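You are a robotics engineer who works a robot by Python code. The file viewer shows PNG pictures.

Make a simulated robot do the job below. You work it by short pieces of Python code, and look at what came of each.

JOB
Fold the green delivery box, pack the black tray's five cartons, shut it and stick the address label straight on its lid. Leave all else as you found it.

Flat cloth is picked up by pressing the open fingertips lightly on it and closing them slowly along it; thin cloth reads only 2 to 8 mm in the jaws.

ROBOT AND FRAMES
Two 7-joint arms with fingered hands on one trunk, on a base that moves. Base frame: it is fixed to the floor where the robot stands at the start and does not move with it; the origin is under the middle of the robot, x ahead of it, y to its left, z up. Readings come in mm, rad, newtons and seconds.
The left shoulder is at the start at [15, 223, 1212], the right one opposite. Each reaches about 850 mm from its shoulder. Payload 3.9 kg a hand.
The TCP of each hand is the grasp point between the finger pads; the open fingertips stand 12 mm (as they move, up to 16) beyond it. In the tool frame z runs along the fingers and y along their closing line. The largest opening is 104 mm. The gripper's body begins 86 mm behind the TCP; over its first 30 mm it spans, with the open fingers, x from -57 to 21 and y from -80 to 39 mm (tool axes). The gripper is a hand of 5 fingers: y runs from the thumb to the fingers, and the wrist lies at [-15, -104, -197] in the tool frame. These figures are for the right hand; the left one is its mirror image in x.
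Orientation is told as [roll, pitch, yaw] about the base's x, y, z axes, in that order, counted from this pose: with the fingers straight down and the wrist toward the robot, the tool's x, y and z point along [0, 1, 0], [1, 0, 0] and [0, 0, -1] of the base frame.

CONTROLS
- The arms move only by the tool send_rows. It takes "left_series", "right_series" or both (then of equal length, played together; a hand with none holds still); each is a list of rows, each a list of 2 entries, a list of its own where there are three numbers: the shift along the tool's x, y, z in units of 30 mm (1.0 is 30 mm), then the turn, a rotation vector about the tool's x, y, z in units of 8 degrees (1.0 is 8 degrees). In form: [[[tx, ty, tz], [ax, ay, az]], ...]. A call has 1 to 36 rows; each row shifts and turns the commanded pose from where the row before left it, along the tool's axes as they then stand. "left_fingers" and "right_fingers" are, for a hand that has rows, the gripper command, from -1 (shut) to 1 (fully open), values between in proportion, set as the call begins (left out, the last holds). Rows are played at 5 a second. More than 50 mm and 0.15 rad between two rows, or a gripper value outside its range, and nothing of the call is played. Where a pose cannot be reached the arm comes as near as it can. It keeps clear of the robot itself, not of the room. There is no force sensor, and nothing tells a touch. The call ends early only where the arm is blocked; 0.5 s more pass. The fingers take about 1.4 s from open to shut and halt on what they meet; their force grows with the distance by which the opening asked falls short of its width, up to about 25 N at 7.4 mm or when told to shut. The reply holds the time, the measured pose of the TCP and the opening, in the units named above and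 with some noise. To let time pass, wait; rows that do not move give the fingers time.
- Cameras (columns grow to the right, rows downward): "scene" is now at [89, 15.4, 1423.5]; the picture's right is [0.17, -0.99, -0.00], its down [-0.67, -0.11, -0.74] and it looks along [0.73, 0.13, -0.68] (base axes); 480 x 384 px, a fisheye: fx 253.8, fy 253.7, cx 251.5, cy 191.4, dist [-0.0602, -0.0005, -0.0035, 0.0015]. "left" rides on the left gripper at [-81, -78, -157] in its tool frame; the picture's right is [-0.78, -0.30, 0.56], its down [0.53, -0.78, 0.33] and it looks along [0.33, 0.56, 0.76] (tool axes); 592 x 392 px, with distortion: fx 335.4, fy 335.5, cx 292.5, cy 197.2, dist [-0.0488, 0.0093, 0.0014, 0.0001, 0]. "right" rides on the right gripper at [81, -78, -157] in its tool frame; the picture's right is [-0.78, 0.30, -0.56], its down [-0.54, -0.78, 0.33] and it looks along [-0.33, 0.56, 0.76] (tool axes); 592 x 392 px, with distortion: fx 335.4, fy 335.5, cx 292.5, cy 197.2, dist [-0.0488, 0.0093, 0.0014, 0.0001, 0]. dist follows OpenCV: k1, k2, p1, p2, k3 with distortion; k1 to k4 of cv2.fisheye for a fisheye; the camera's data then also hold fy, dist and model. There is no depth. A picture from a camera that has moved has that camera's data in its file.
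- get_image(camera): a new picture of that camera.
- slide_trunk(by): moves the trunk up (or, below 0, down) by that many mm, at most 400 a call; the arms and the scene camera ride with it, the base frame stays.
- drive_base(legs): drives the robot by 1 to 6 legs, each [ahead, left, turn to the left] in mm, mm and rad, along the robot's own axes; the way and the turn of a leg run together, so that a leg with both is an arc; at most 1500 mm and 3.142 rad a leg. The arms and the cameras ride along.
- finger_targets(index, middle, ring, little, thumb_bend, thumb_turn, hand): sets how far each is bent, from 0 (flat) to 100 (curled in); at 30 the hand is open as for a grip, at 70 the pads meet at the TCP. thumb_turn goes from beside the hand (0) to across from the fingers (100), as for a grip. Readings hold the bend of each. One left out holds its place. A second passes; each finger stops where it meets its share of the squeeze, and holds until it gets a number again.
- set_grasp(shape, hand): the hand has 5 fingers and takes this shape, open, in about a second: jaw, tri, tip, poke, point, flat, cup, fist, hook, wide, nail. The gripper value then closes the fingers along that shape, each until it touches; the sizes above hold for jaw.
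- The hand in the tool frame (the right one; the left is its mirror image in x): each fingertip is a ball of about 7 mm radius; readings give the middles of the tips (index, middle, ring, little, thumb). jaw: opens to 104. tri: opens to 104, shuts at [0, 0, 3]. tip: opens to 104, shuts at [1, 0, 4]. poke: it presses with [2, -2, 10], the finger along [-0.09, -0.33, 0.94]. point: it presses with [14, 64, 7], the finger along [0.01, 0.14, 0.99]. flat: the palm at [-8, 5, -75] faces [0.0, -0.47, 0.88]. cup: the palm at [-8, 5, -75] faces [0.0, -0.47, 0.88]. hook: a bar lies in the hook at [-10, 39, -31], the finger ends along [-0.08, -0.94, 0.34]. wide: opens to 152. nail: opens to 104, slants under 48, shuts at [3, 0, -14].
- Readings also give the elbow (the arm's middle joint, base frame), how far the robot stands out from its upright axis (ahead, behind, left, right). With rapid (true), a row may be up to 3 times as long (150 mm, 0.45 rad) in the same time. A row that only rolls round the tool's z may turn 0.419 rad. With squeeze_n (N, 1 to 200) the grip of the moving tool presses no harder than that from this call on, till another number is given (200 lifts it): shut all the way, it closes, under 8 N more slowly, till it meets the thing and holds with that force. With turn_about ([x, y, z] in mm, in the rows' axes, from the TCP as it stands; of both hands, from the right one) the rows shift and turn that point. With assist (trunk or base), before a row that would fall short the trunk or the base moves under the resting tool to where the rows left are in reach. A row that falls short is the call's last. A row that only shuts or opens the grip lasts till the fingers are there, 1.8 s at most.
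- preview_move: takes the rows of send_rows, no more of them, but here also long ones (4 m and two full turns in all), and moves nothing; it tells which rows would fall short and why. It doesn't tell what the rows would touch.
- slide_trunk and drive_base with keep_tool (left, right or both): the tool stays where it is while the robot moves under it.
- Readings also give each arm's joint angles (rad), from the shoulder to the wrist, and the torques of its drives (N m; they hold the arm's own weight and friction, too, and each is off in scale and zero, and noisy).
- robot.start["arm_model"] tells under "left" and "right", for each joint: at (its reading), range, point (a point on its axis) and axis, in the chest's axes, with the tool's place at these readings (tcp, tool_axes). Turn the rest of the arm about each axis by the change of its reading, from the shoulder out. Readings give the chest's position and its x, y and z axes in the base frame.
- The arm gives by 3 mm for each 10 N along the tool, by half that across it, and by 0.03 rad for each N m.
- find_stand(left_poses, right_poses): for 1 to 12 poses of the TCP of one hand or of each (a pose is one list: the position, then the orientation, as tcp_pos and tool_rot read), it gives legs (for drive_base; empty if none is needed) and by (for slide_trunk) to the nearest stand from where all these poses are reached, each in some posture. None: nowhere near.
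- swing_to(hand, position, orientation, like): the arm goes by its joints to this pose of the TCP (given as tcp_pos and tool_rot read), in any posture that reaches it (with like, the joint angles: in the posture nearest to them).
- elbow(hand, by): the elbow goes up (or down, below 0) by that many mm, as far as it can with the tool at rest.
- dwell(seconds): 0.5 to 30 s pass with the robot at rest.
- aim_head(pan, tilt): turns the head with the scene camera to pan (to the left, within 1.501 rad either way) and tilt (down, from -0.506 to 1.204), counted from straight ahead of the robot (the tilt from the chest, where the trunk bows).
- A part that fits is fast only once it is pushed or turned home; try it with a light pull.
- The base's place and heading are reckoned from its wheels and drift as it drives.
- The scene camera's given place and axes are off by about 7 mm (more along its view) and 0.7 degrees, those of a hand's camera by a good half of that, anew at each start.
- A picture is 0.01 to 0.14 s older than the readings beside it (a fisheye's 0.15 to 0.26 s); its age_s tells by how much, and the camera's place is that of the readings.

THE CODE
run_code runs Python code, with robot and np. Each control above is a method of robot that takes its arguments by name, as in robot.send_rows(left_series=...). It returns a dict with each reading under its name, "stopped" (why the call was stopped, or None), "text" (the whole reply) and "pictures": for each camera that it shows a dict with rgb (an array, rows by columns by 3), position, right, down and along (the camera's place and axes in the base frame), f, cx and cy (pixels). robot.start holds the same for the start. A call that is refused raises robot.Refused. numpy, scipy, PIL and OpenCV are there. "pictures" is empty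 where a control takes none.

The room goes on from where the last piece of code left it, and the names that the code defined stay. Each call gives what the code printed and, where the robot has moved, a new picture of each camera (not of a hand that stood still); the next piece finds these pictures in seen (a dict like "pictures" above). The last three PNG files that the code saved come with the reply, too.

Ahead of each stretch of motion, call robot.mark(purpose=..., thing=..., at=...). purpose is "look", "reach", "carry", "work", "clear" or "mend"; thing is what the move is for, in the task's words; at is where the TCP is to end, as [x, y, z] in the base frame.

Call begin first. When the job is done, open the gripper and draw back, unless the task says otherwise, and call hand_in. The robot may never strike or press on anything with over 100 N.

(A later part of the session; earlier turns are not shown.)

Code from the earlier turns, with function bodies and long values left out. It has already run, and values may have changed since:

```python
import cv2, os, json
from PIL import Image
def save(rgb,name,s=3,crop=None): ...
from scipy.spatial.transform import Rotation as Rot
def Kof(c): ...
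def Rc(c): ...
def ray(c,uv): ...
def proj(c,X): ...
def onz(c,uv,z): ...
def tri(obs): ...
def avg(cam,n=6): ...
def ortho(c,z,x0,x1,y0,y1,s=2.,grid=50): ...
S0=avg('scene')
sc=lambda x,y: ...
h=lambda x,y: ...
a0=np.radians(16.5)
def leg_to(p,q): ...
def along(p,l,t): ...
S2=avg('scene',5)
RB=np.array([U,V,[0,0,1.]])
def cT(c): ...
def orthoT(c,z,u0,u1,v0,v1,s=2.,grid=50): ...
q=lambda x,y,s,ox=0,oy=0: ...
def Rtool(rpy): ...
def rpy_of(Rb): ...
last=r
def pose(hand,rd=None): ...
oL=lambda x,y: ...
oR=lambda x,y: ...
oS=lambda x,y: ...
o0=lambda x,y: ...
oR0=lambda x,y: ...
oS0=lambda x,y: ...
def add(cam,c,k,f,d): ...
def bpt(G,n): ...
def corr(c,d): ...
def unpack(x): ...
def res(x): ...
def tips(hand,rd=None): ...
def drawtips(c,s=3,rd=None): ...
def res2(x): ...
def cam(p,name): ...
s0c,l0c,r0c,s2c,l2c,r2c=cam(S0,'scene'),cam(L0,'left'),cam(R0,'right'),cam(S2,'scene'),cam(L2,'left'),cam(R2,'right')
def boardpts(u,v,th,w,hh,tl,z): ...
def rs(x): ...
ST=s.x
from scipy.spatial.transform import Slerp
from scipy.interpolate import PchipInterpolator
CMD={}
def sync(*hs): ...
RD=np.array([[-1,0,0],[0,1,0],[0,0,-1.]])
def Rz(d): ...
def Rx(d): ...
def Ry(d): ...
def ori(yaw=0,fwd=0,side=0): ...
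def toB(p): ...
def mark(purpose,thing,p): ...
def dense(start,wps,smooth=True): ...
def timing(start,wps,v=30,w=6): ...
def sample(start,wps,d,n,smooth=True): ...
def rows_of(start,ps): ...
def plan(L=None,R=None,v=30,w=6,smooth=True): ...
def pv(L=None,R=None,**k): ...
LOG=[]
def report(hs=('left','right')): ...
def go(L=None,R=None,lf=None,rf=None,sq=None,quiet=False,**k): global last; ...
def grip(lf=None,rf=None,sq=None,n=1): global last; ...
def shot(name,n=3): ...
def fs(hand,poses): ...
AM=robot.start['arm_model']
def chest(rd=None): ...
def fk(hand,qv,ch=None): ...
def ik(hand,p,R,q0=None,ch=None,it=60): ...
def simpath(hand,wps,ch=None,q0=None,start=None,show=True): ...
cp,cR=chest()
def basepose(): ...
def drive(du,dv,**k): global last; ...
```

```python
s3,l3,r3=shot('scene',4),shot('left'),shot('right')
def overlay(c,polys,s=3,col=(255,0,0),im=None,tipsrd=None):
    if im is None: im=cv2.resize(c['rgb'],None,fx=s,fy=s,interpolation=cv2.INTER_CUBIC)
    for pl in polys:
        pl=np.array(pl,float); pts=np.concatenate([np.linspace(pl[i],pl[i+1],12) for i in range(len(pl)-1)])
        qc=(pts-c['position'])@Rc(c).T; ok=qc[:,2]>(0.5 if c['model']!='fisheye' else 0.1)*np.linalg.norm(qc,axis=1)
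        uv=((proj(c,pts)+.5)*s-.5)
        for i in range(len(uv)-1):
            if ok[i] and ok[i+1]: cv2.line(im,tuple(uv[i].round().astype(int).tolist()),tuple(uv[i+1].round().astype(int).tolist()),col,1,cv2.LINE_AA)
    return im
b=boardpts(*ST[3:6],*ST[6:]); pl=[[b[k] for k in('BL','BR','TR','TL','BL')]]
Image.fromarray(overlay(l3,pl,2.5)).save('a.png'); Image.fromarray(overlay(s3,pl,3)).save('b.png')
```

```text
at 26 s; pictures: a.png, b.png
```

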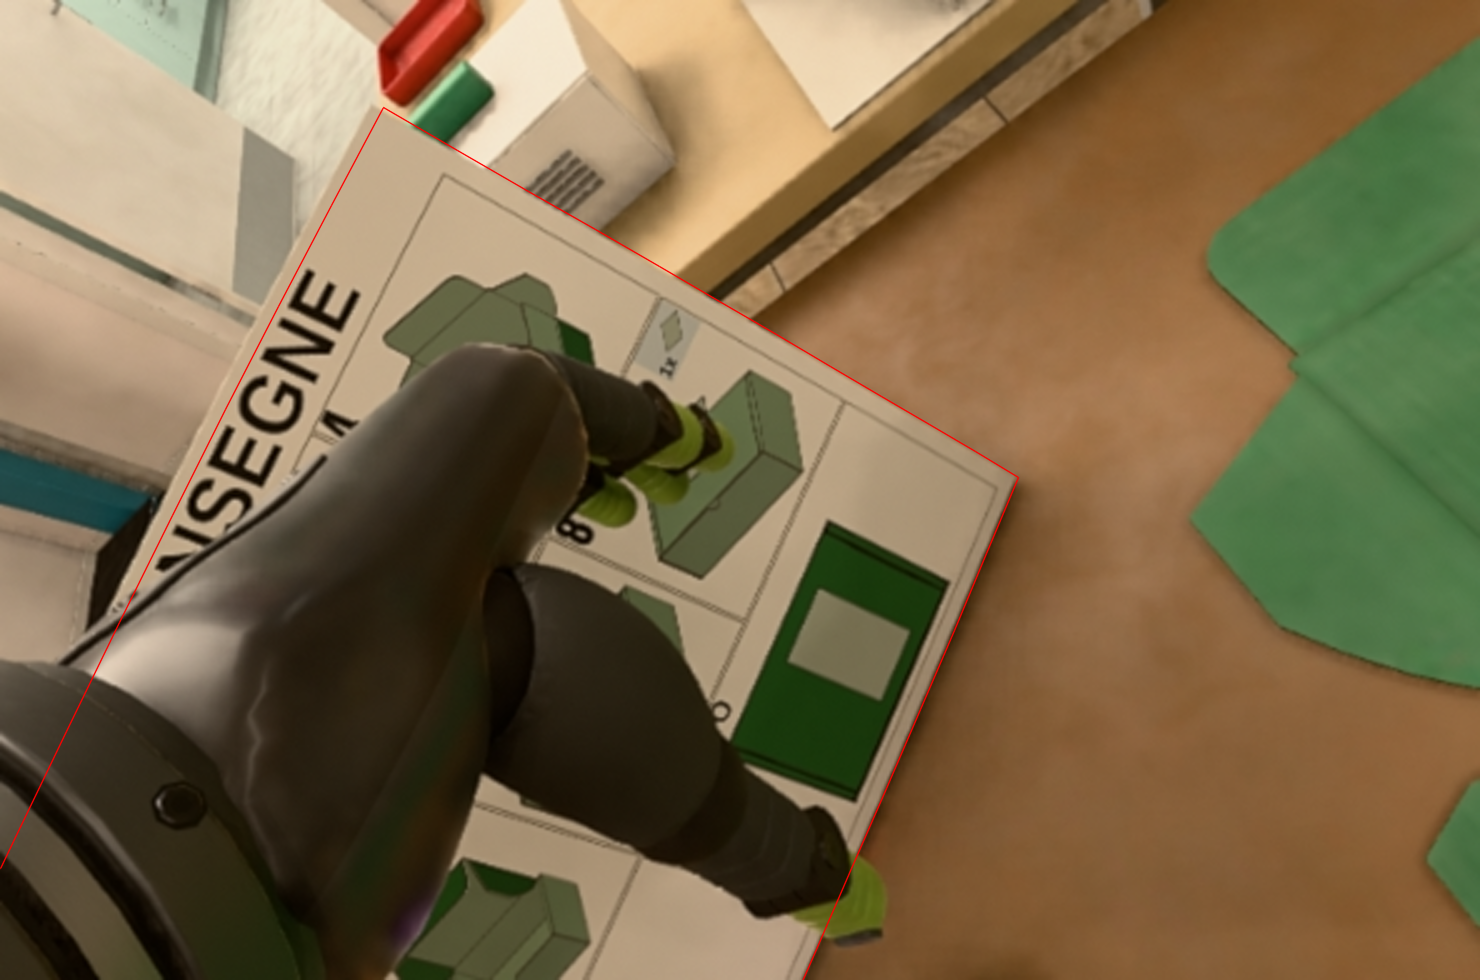

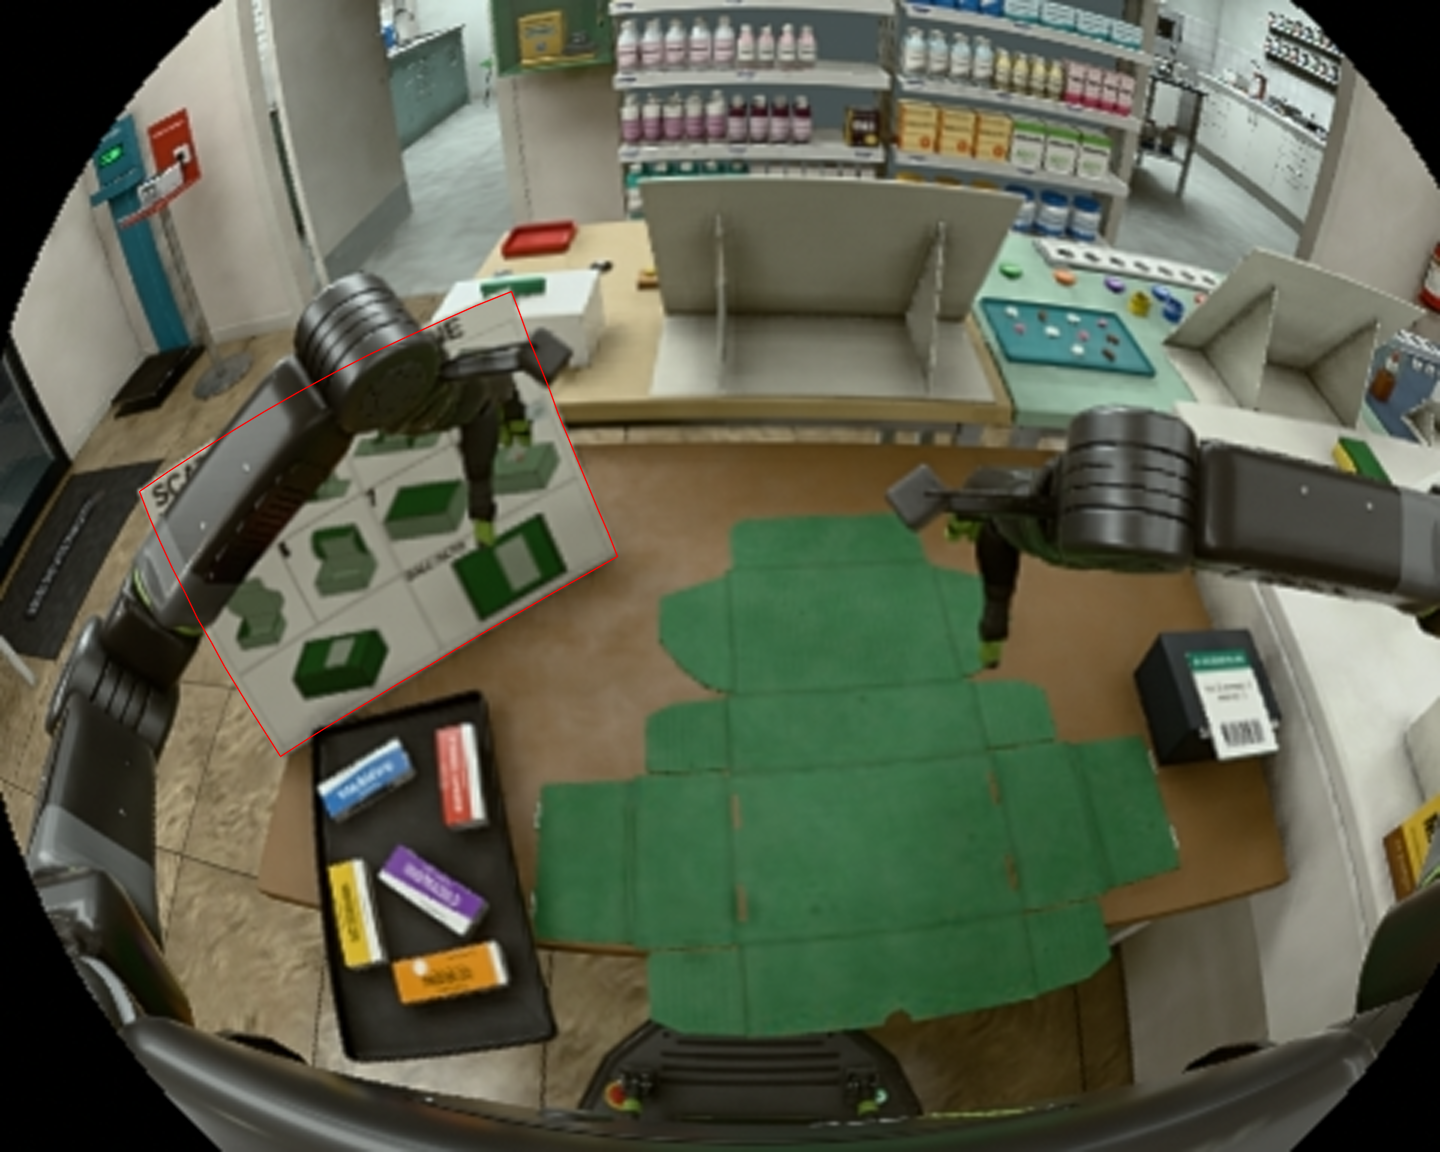

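```python
mark('mend','instruction stand',[405,91,1066])
go(L=[([530,35,1112],ori(15)),([425,75,1125],ori(36)),([405,91,1100],ori(39),20),([405,91,1066],ori(39),15)],lf=0.3)
```

```text
STOP/EXTRA None {"left joints allow a turn about the tool's z of": [1.92, -1.571]}
left at [ 405.7   88.4 1067.7] err [ 0.7 -2.6  1.7] rot err [ 0.1 -0.  -0. ] w 67.6 elbow [ 346.6 -256.5 1137.3] tq [17.12, 4.89, 5.48, 1.36, -0.64, 0.47, -0.03]
at 30 s; pictures: scene, left
```

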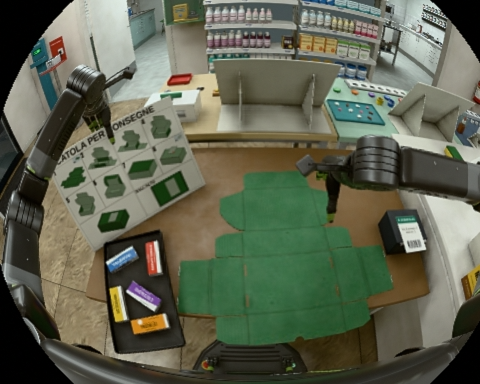

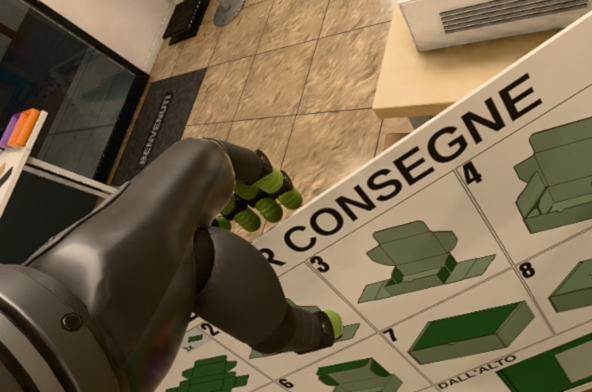

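```python
s4,l4=shot('scene',6),shot('left')
def sheet(c,b,s=3.2):
    a=(b['TR']-b['TL']); d=(b['BL']-b['TL']); W=int(np.linalg.norm(a)*s); H=int(np.linalg.norm(d)*s)
    j,i=np.meshgrid(np.arange(W)/W,np.arange(H)/H); X=b['TL']+j.reshape(-1,1)*a+i.reshape(-1,1)*d
    uv=proj(c,X).reshape(H,W,2).astype(np.float32); return cv2.remap(c['rgb'],uv[...,0],uv[...,1],cv2.INTER_CUBIC)
Image.fromarray(sheet(s4,b)).save('a.png'); save(l4['rgb'],'b.png',4,(240,130,592,392))
grip(lf=-1,sq=200)
print(last['left_fingertips'],last['left_bend'])
```

```text
left at [ 406.    88.  1068.6] err [ 1.  -3.   2.6] rot err [ 0.  -0.3 -0.3] w 2.3 elbow [ 343.8 -256.1 1137.3] tq [17.3, 5.29, 6.07, 1.66, -0.84, 0.54, 0.08]
[[-6.1, 8.6, 2.2], [13.9, 6.3, 3.9], [26.7, 8.9, 0.0], [41.6, 19.2, -12.3], [0.4, -5.4, 2.0]] [71.0, 70.0, 69.0, 63.0, 69.0, 100.0]
at 33 s; pictures: scene, left, a.png, b.png
```

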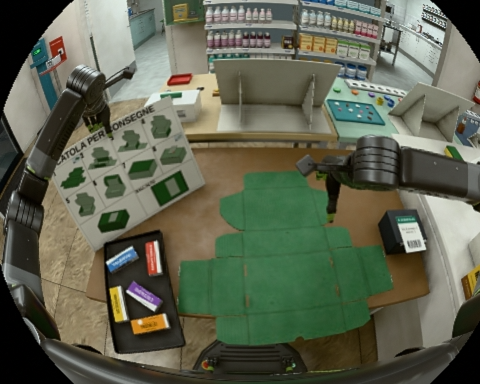

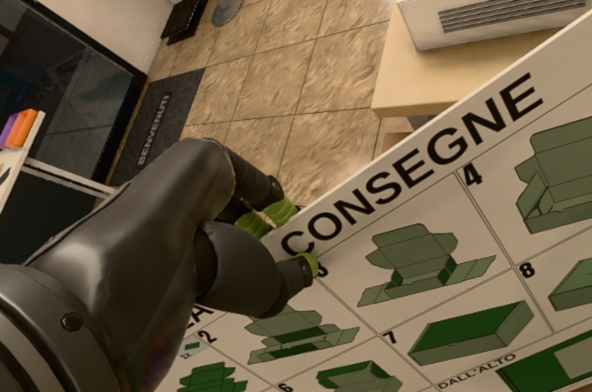

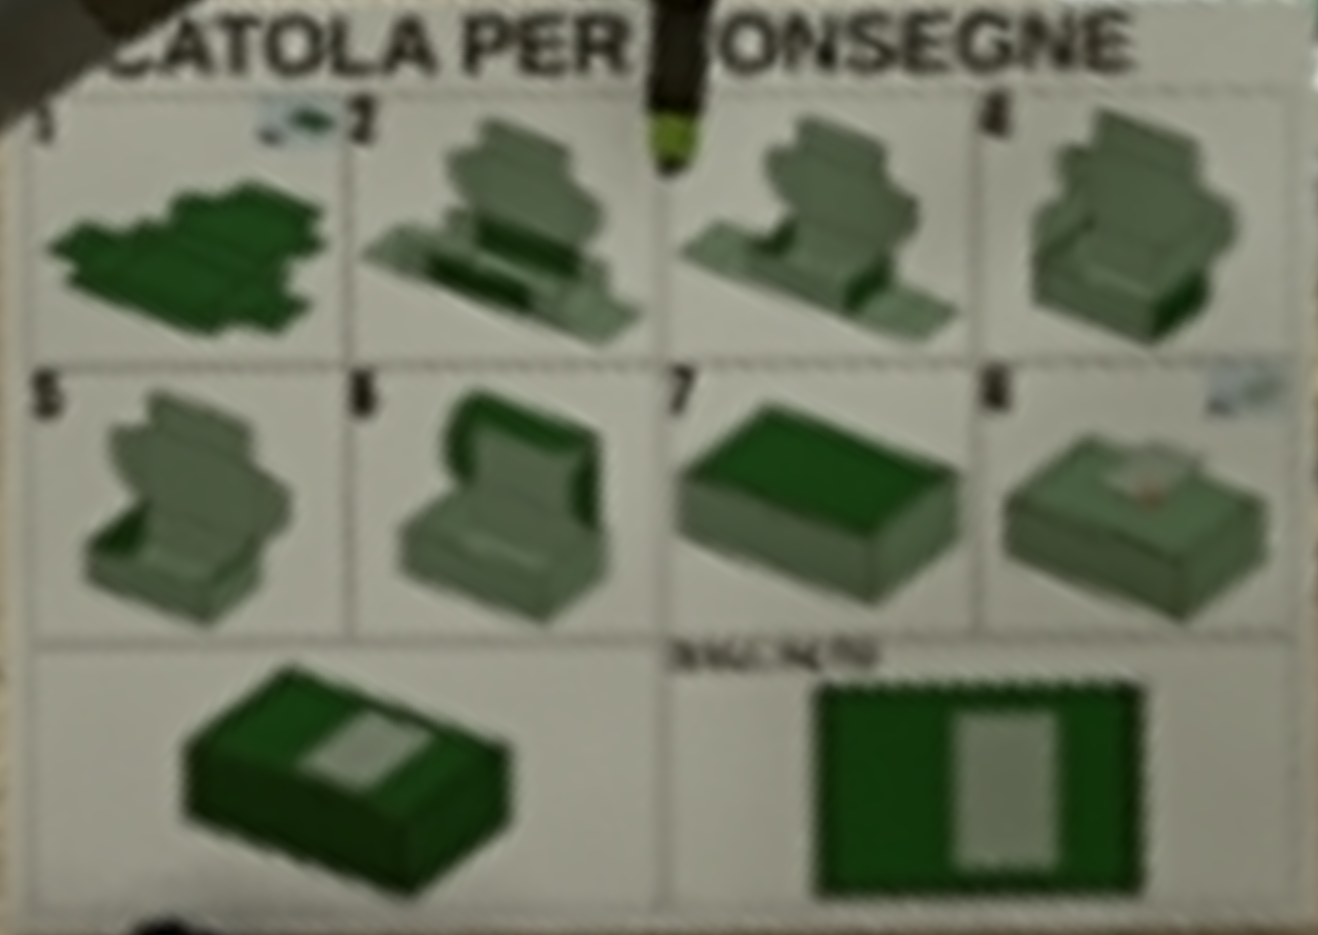

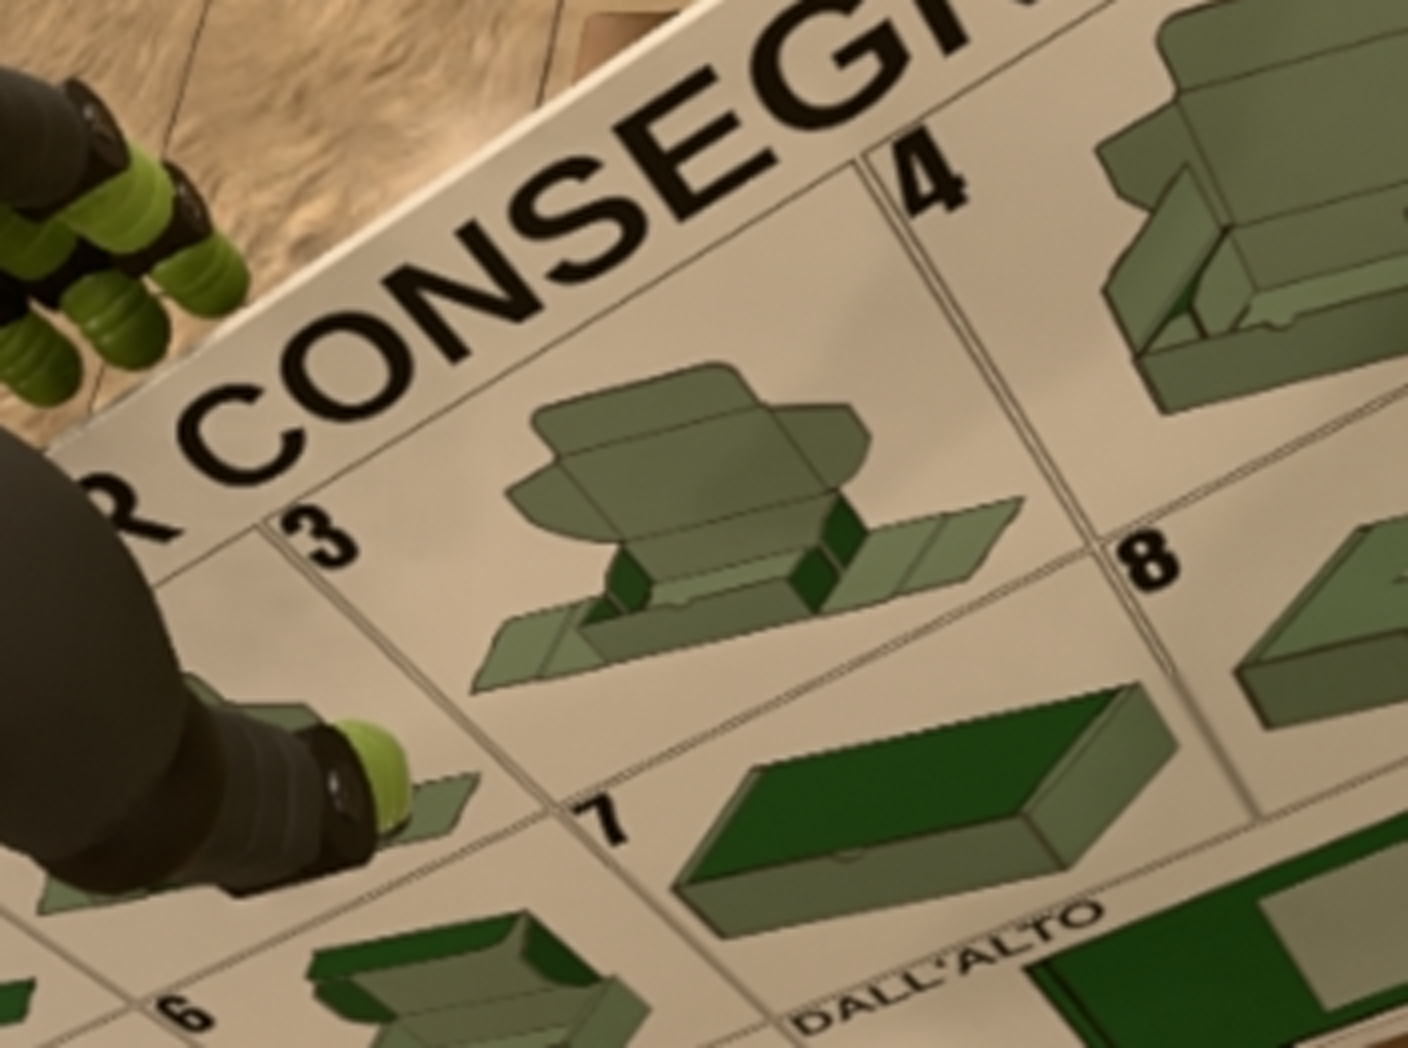

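```python
wp=[([460,170,1067],ori(19)),([546,238,1067],ori(-1))]
pv(L=wp,v=18,w=4)
mark('mend','instruction stand',[546,238,1067])
go(L=wp,v=18,w=4)
s5=shot('scene',4)
b0=boardpts(*ST[:3],*ST[6:]); Image.fromarray(overlay(s5,[[b0[k] for k in('BL','BR','TR','TL','BL')]],3)).save('a.png')
```

```text
13 rows: ['every row is in reach']
STOP/EXTRA None {"left joints allow a turn about the tool's z of": [0.349, -0.698]}
left at [ 547.4  234.8 1068.6] err [ 1.4 -3.2  1.6] rot err [-0.4 -0.1  0.1] w 2.1 elbow [ 495.6 -164.9 1197.5] tq [22.59, 2.42, 2.89, 4.2, -0.3, 1.0, -0.03]
at 37 s; pictures: scene, left, a.png
```

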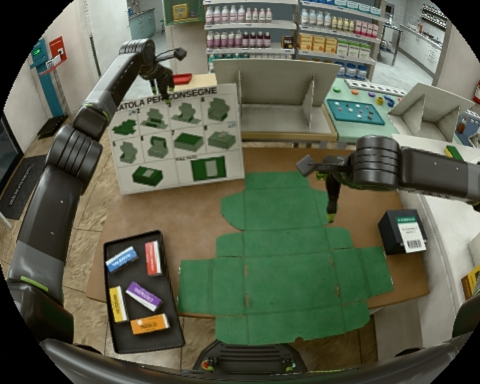

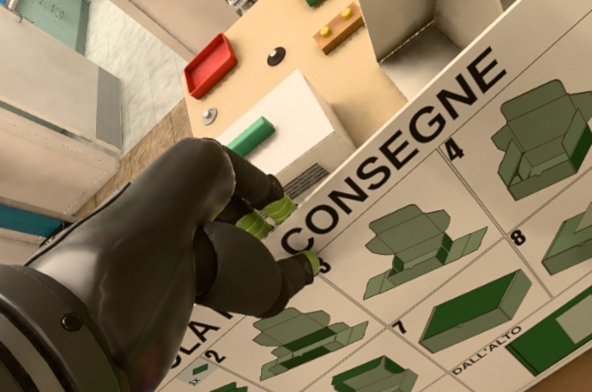

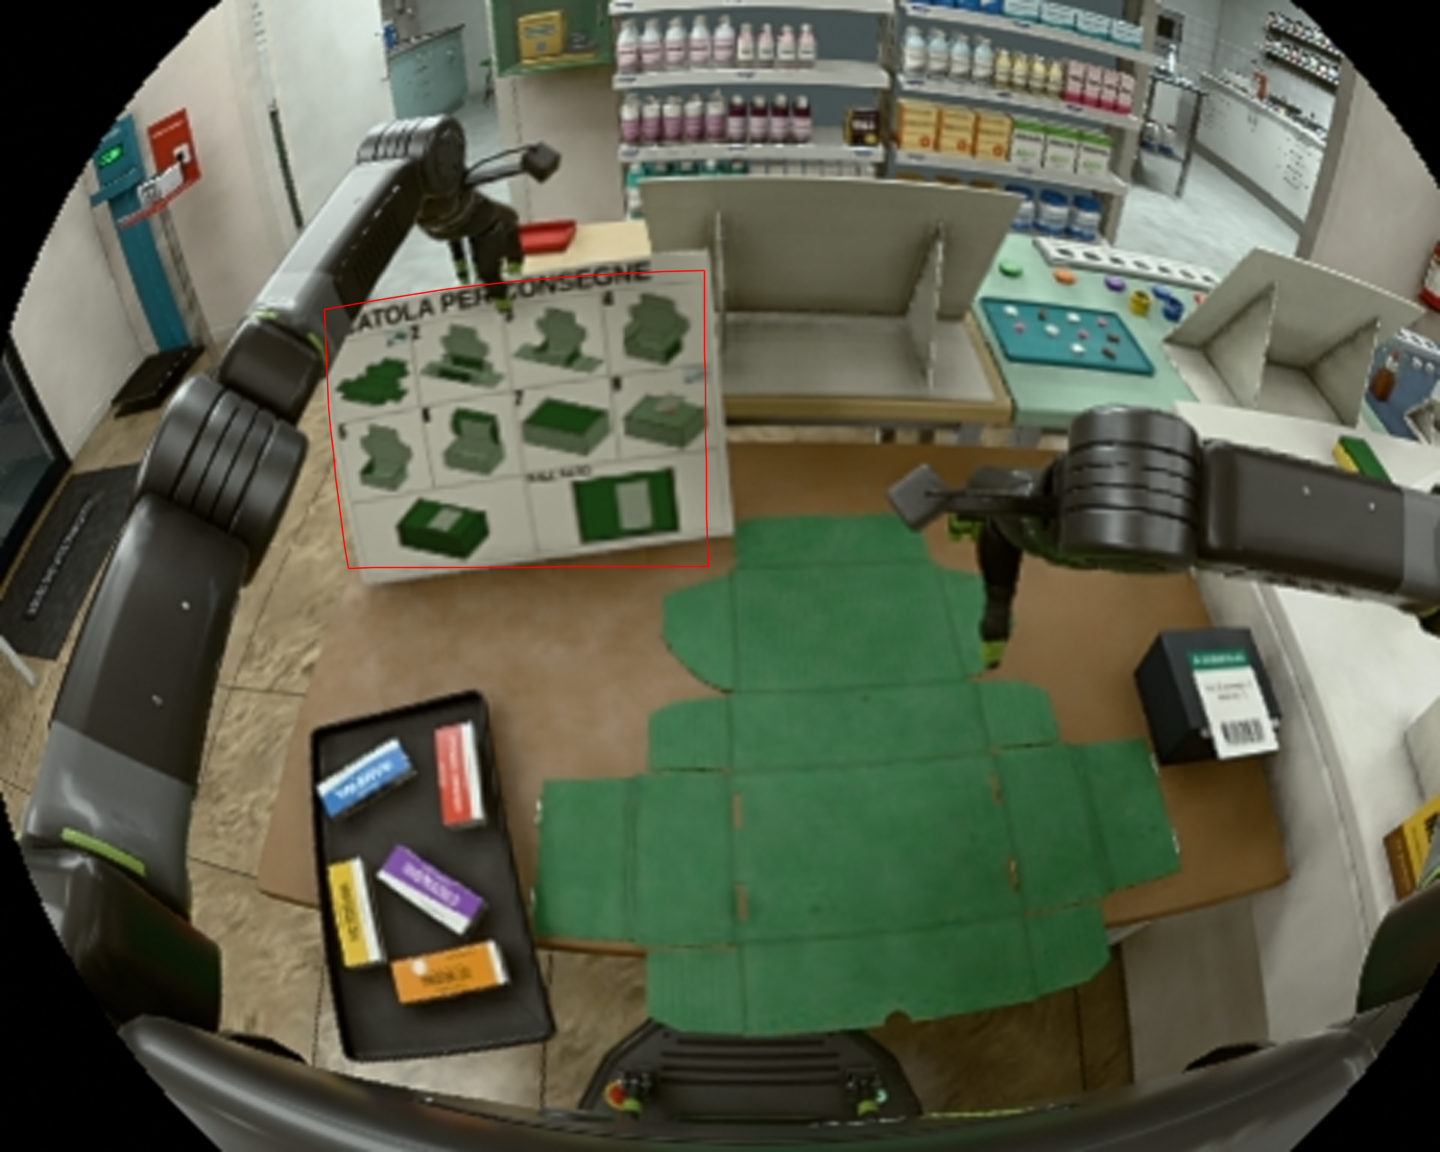

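```python
mark('mend','instruction stand',[530,240,1067])
wp=[([530,240,1067],ori(-11))]
pv(L=wp,v=8,w=3)
go(L=wp,v=8,w=3)
s5=shot('scene',4)
Image.fromarray(overlay(s5,[[b0[k] for k in('BL','BR','TR','TL','BL')]],3)).save('a.png')
```

```text
5 rows: ['every row is in reach']
STOP/EXTRA None {"left joints allow a turn about the tool's z of": [0.0, -0.698]}
left at [ 529.6  235.7 1068.8] err [-0.4 -4.3  1.8] rot err [-0.4 -0.2  0.5] w 2.1 elbow [ 503.9 -162.6 1214.3] tq [20.73, 1.73, 1.51, 3.49, -0.24, 0.73, -0.45]
at 39 s; pictures: scene, left, a.png
```

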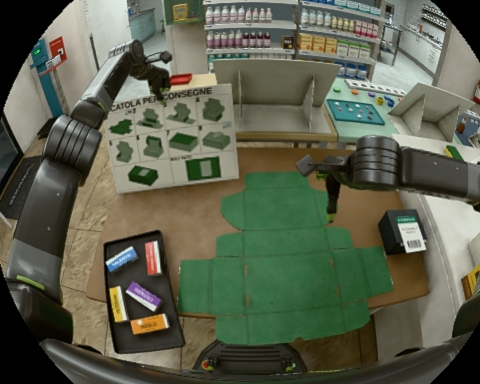

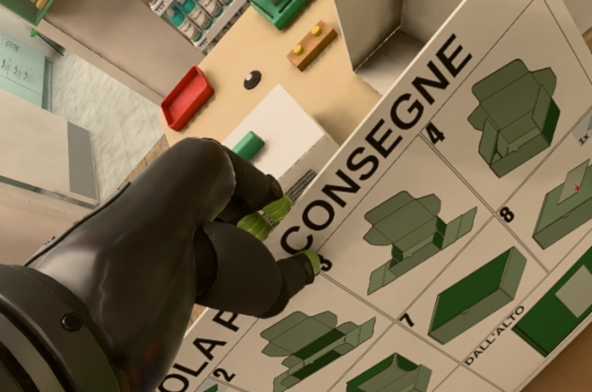

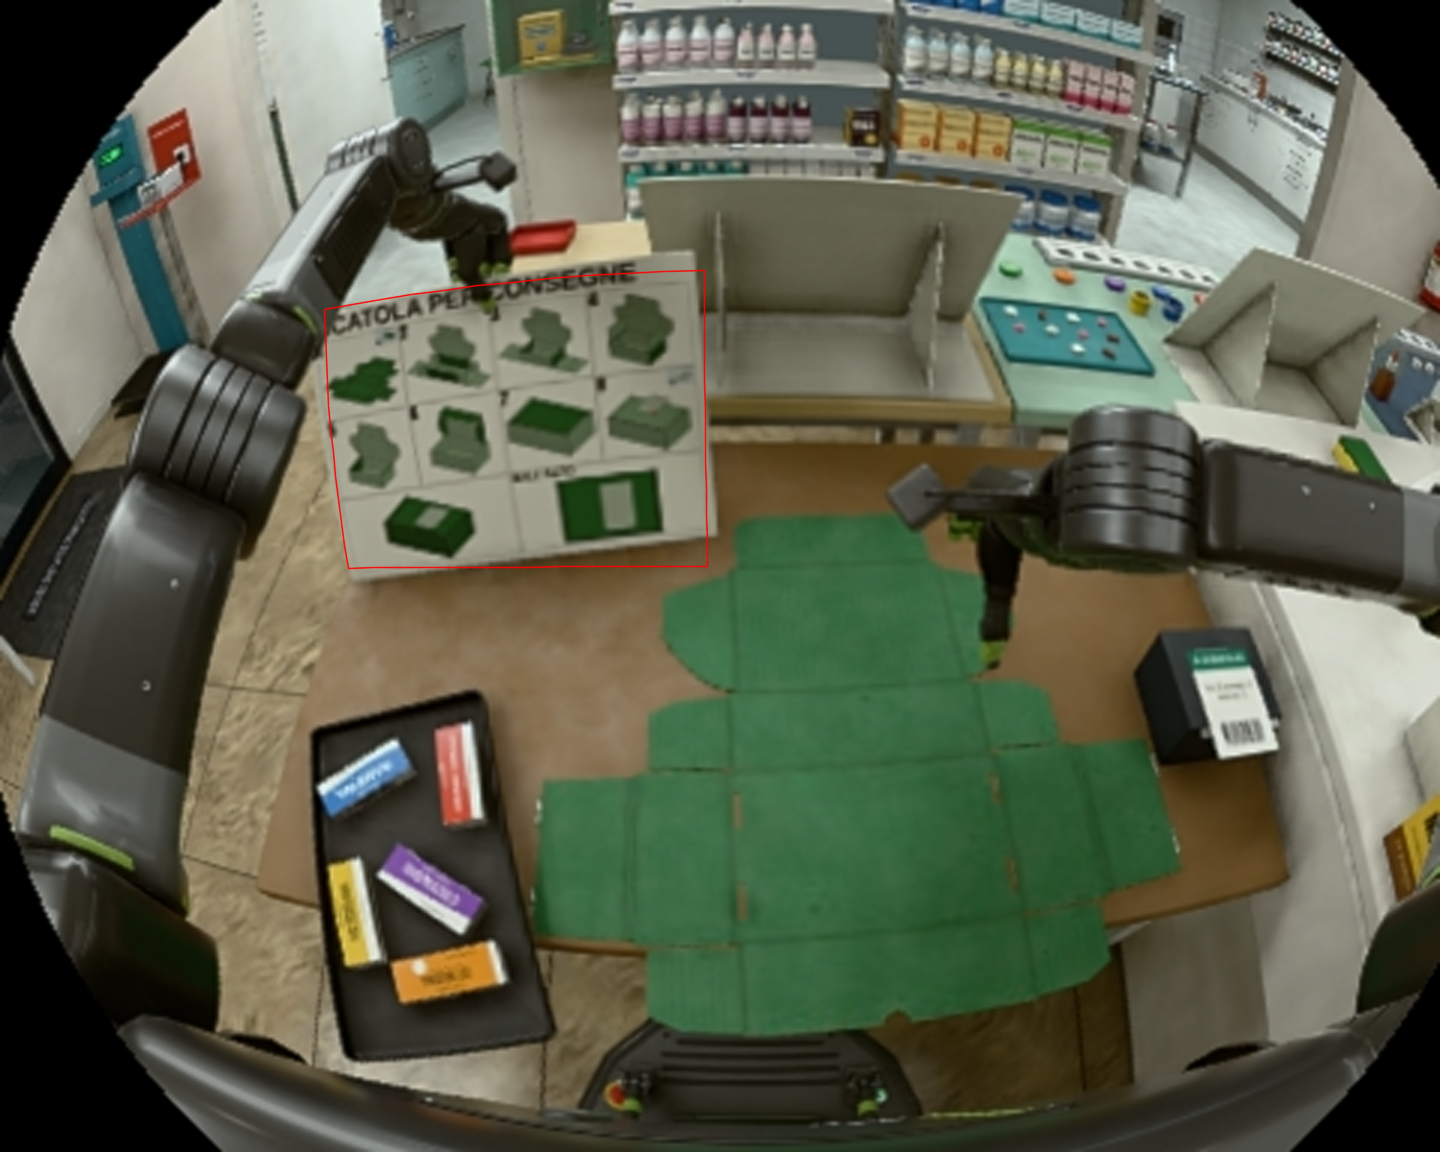

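```python
IGN=lambda k_:'joints allow' in k_
mark('clear','instruction stand',[560,-90,1000])
grip(lf=0.3)
wp=[([532,222,1100],ori(-8),20),([540,150,1125],ori(-15)),([550,30,1090],ori(-35)),([560,-90,1000],ori(-55))]
pv(L=wp,v=40,w=7)
simpath('left',wp)
print('yellow foot',tri([(s0c,q(840,291,3)),(s2c,q(1293,678,3)),(s3,q(1386,842,3))]))
print('backing end',onz(s0c,q(779,279,3),934))
for z in(1090,1110,1130,1150): print(z,onz(s0c,q(783,197,3),z),onz(s0c,q(1100,213,3),z))
save(S0['rgb'],'a.png',10,(245,50,345,110)); save(S2['rgb'],'b.png',7,(390,120,480,320))
```

```text
left at [ 531.6  236.2 1067.8] err [ 1.6 -3.8  0.8] rot err [0.  0.2 0. ] w 66.2 elbow [ 500.7 -164.3 1211.2] tq [22.02, 2.21, 2.1, 3.74, 0.12, 0.7, -0.04]
12 rows: ['every row is in reach']
left [ 532.  222. 1100.] err 0/0 worst 0 elbow [ 481. -167. 1205.] wrist [ 503.  121. 1297.] q [1.53, 0.31, -0.77, 0.6, 0.86, -1.28, -0.01]
left [ 540.  150. 1125.] err 0/0 worst 0 elbow [ 417. -195. 1168.] wrist [ 498.   53. 1322.] q [1.39, 0.51, -0.72, 1.14, 0.95, -1.5, 0.1]
left [ 550.   30. 1090.] err 0/0 worst 0 elbow [ 348. -259. 1114.] wrist [ 478.  -47. 1287.] q [1.11, 0.77, -0.59, 1.67, 1.22, -1.56, 0.01]
left [ 560.  -90. 1000.] err 0/0 worst 0 elbow [ 295. -358. 1079.] wrist [ 466. -138. 1197.] q [0.68, 1.01, -0.48, 2.05, 1.43, -1.36, -0.21]
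yellow foot (array([1336.9, -310.3,  938. ]), [array([0.1, 0.3]), array([ 0.1, -0.7]), array([0.3, 0.3])])
backing end [[1423. -214.  934.]]
1090 [[1452.2 -223.8 1090. ]] [[1510.2 -921.5 1090. ]]
1110 [[1368.7 -211.  1110. ]] [[1423.2 -865.6 1110. ]]
1130 [[1285.3 -198.1 1130. ]] [[1336.2 -809.7 1130. ]]
1150 [[1201.9 -185.2 1150. ]] [[1249.2 -753.7 1150. ]]
at 42 s; pictures: scene, left, a.png, b.png
```

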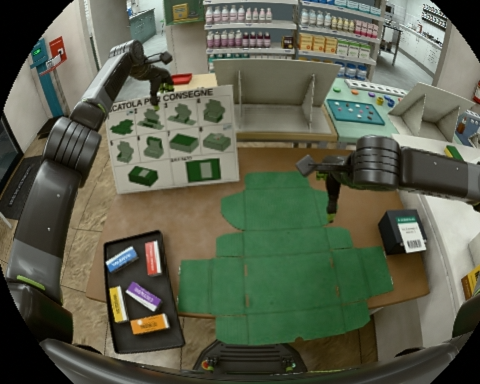

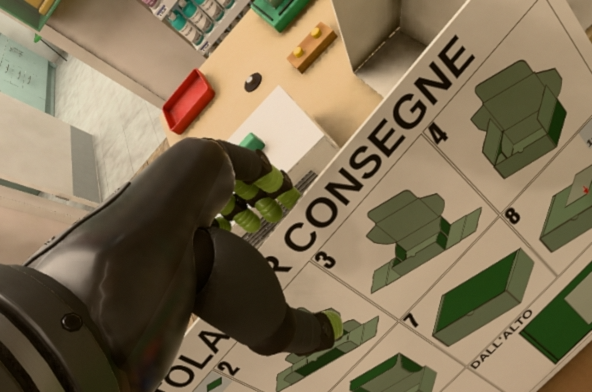

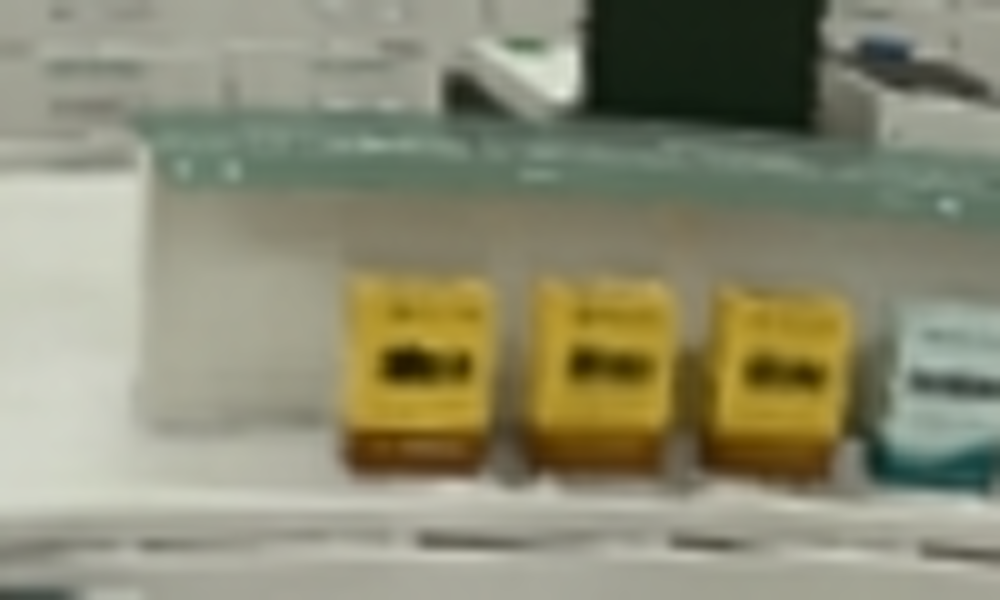

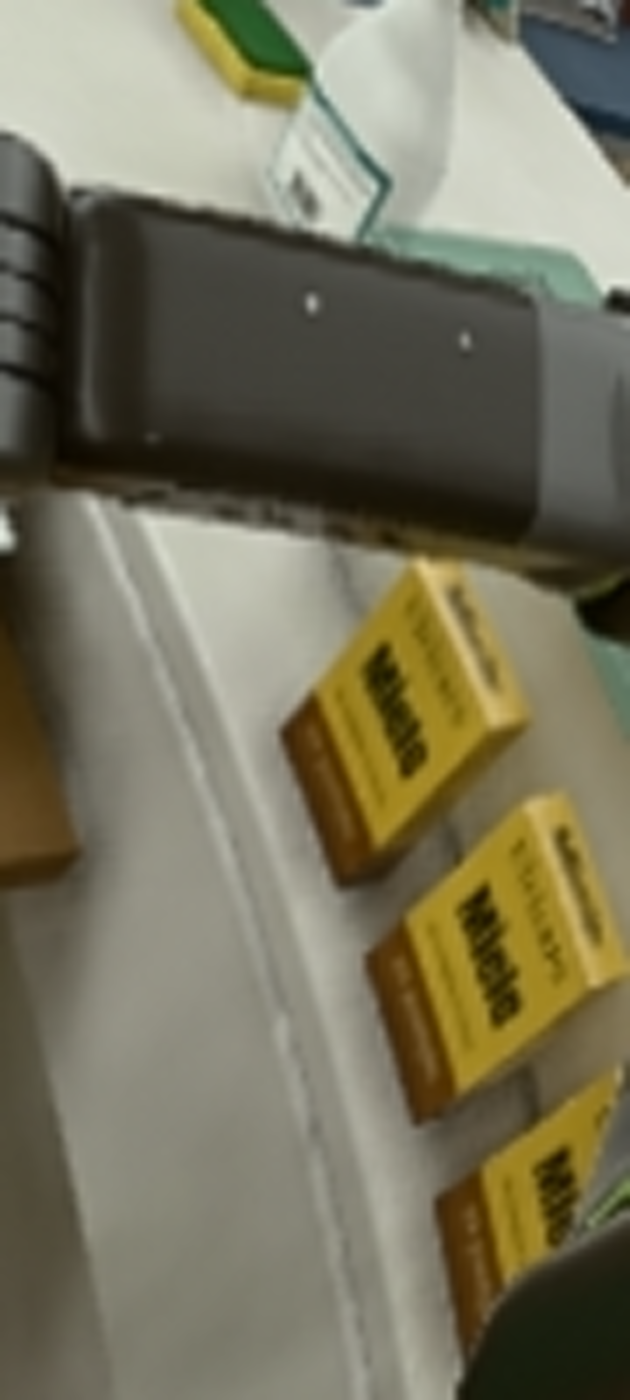

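```python
def go(L=None,R=None,lf=None,rf=None,sq=None,quiet=False,free=False,**k):
    global last
    PS,RW=plan(L,R,**k); n=len(next(iter(RW.values()))); nc=int(np.ceil(n/36)); cut=np.linspace(0,n,nc+1).round().astype(int)
    for a,b in zip(cut[:-1],cut[1:]):
        kw={h_+'_series':x[a:b] for h_,x in RW.items()}
        if a==0:
            if lf is not None: kw['left_fingers']=lf
            if rf is not None: kw['right_fingers']=rf
            if sq is not None: kw['squeeze_n']=sq
        last=robot.send_rows(**kw)
        for h_ in PS: CMD[h_]=PS[h_][b-1]
        extra={k_:last[k_] for k_ in last if k_ not in robot.start and not IGN(k_)}
        if last['stopped'] or extra:
            print('STOP/EXTRA',last['stopped'],extra); report(PS.keys()); return False
    if not quiet: report(PS.keys())
    if free: sync(*PS.keys())
    return True
sync('left')
go(L=wp,v=40,w=7,lf=1)
mark('mend','black tray',[560,-240,1000])
drive(5,-150)
s6,l6,r6=shot('scene',4),shot('left'),shot('right')
Image.fromarray(orthoT(s6,828,250,1400,-500,400,1.3,100)).save('a.png')
print(onz(s2c,(471.7,205.3),1110))
```

```text
left at [ 558.2  -88.1 1001.4] err [-1.8  1.9  1.4] rot err [-0.3  0.1 -0. ] w 104.0 elbow [ 288.1 -356.5 1092.5] tq [11.19, 7.76, 6.03, 0.67, 0.06, 0.67, 0.03]
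base (array([ 793.2, -641.3,    0. ]), np.float64(1.5700206734209357)) None {}
[[1322.3 -377.4 1110. ]]
at 47 s; pictures: scene, right, left, a.png
```

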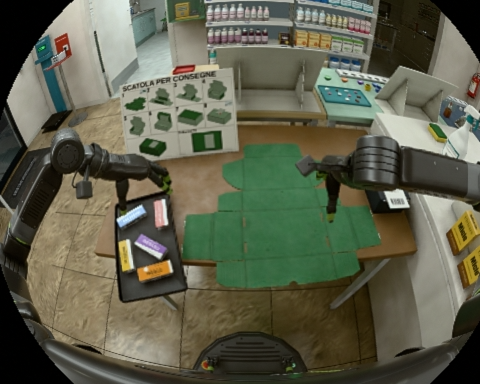

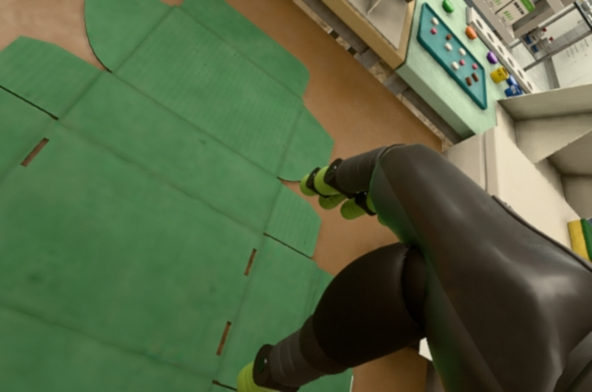

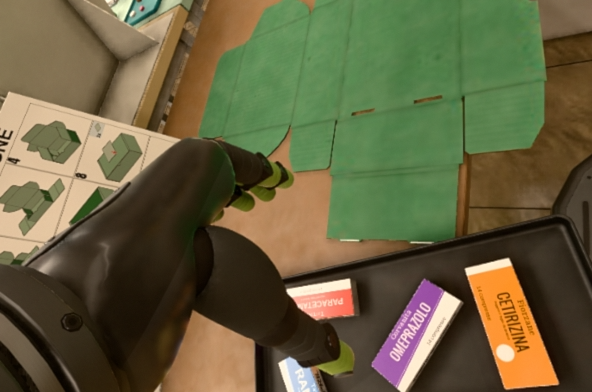

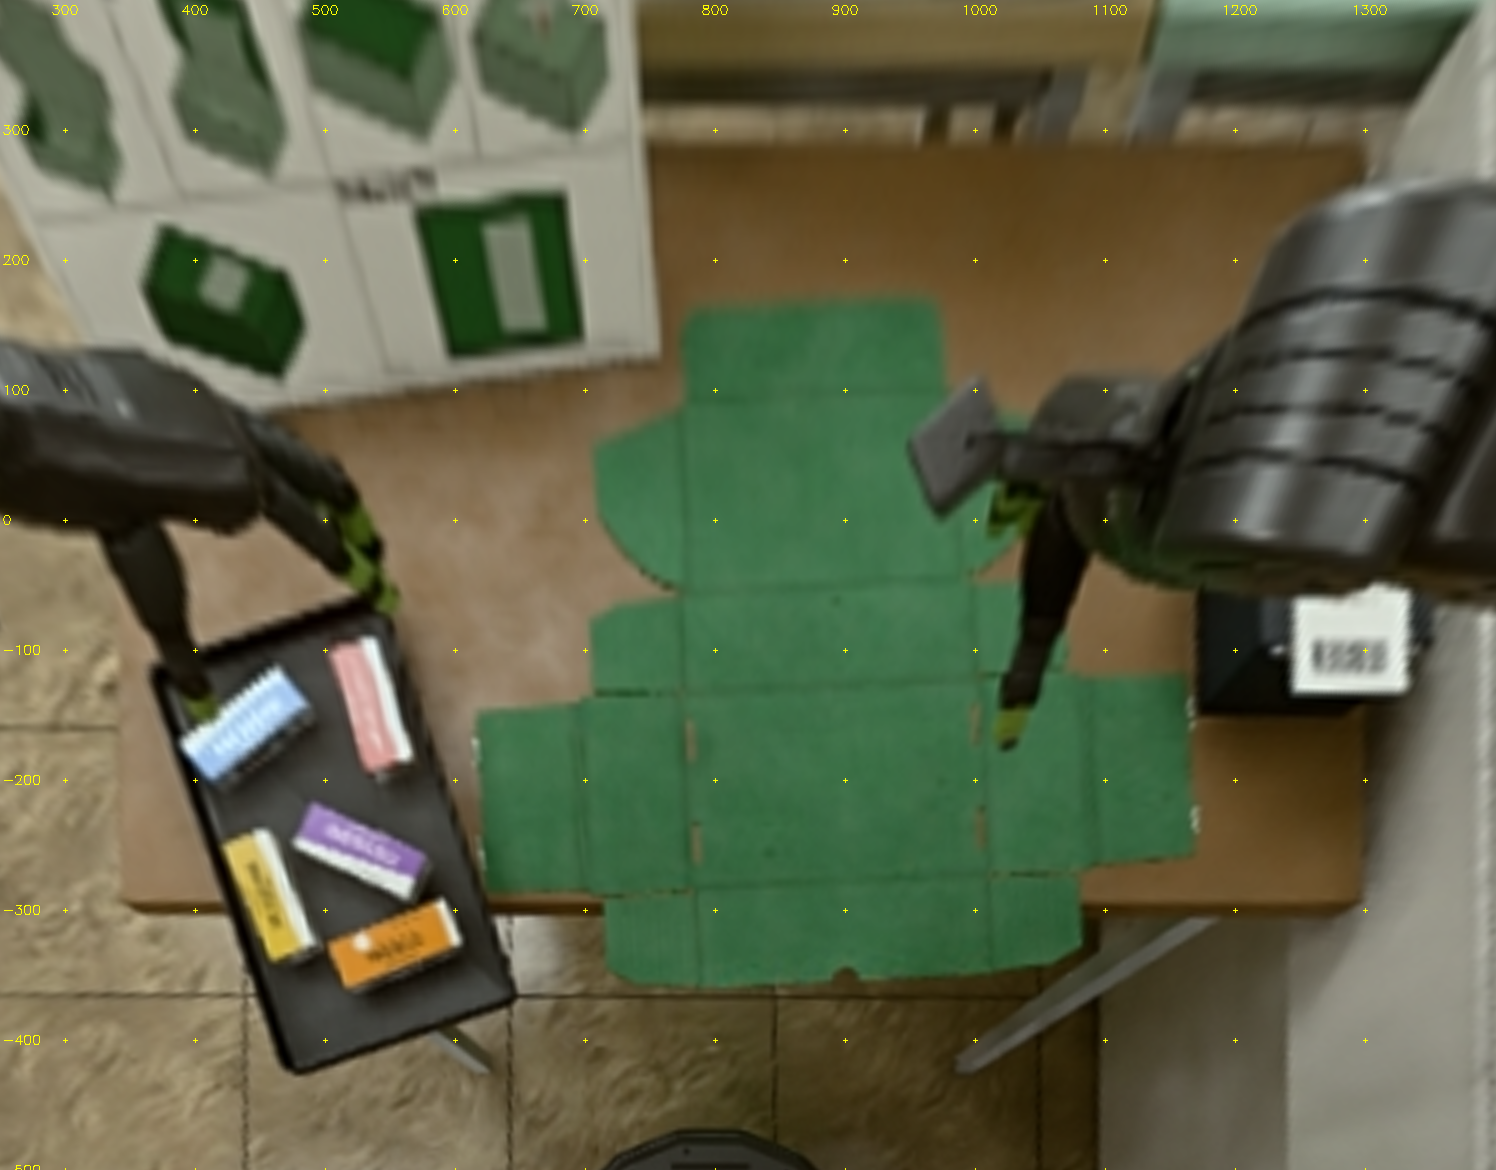

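```python
Image.fromarray(orthoT(l6,828,450,1100,-420,200,2.2,50)).save('a.png')
Image.fromarray(orthoT(r6,828,650,1200,-320,200,2.4,50)).save('b.png')
save(s6['rgb'],'c.png',7,(175,135,390,295))
```

```text
at 47 s; pictures: a.png, b.png, c.png
```

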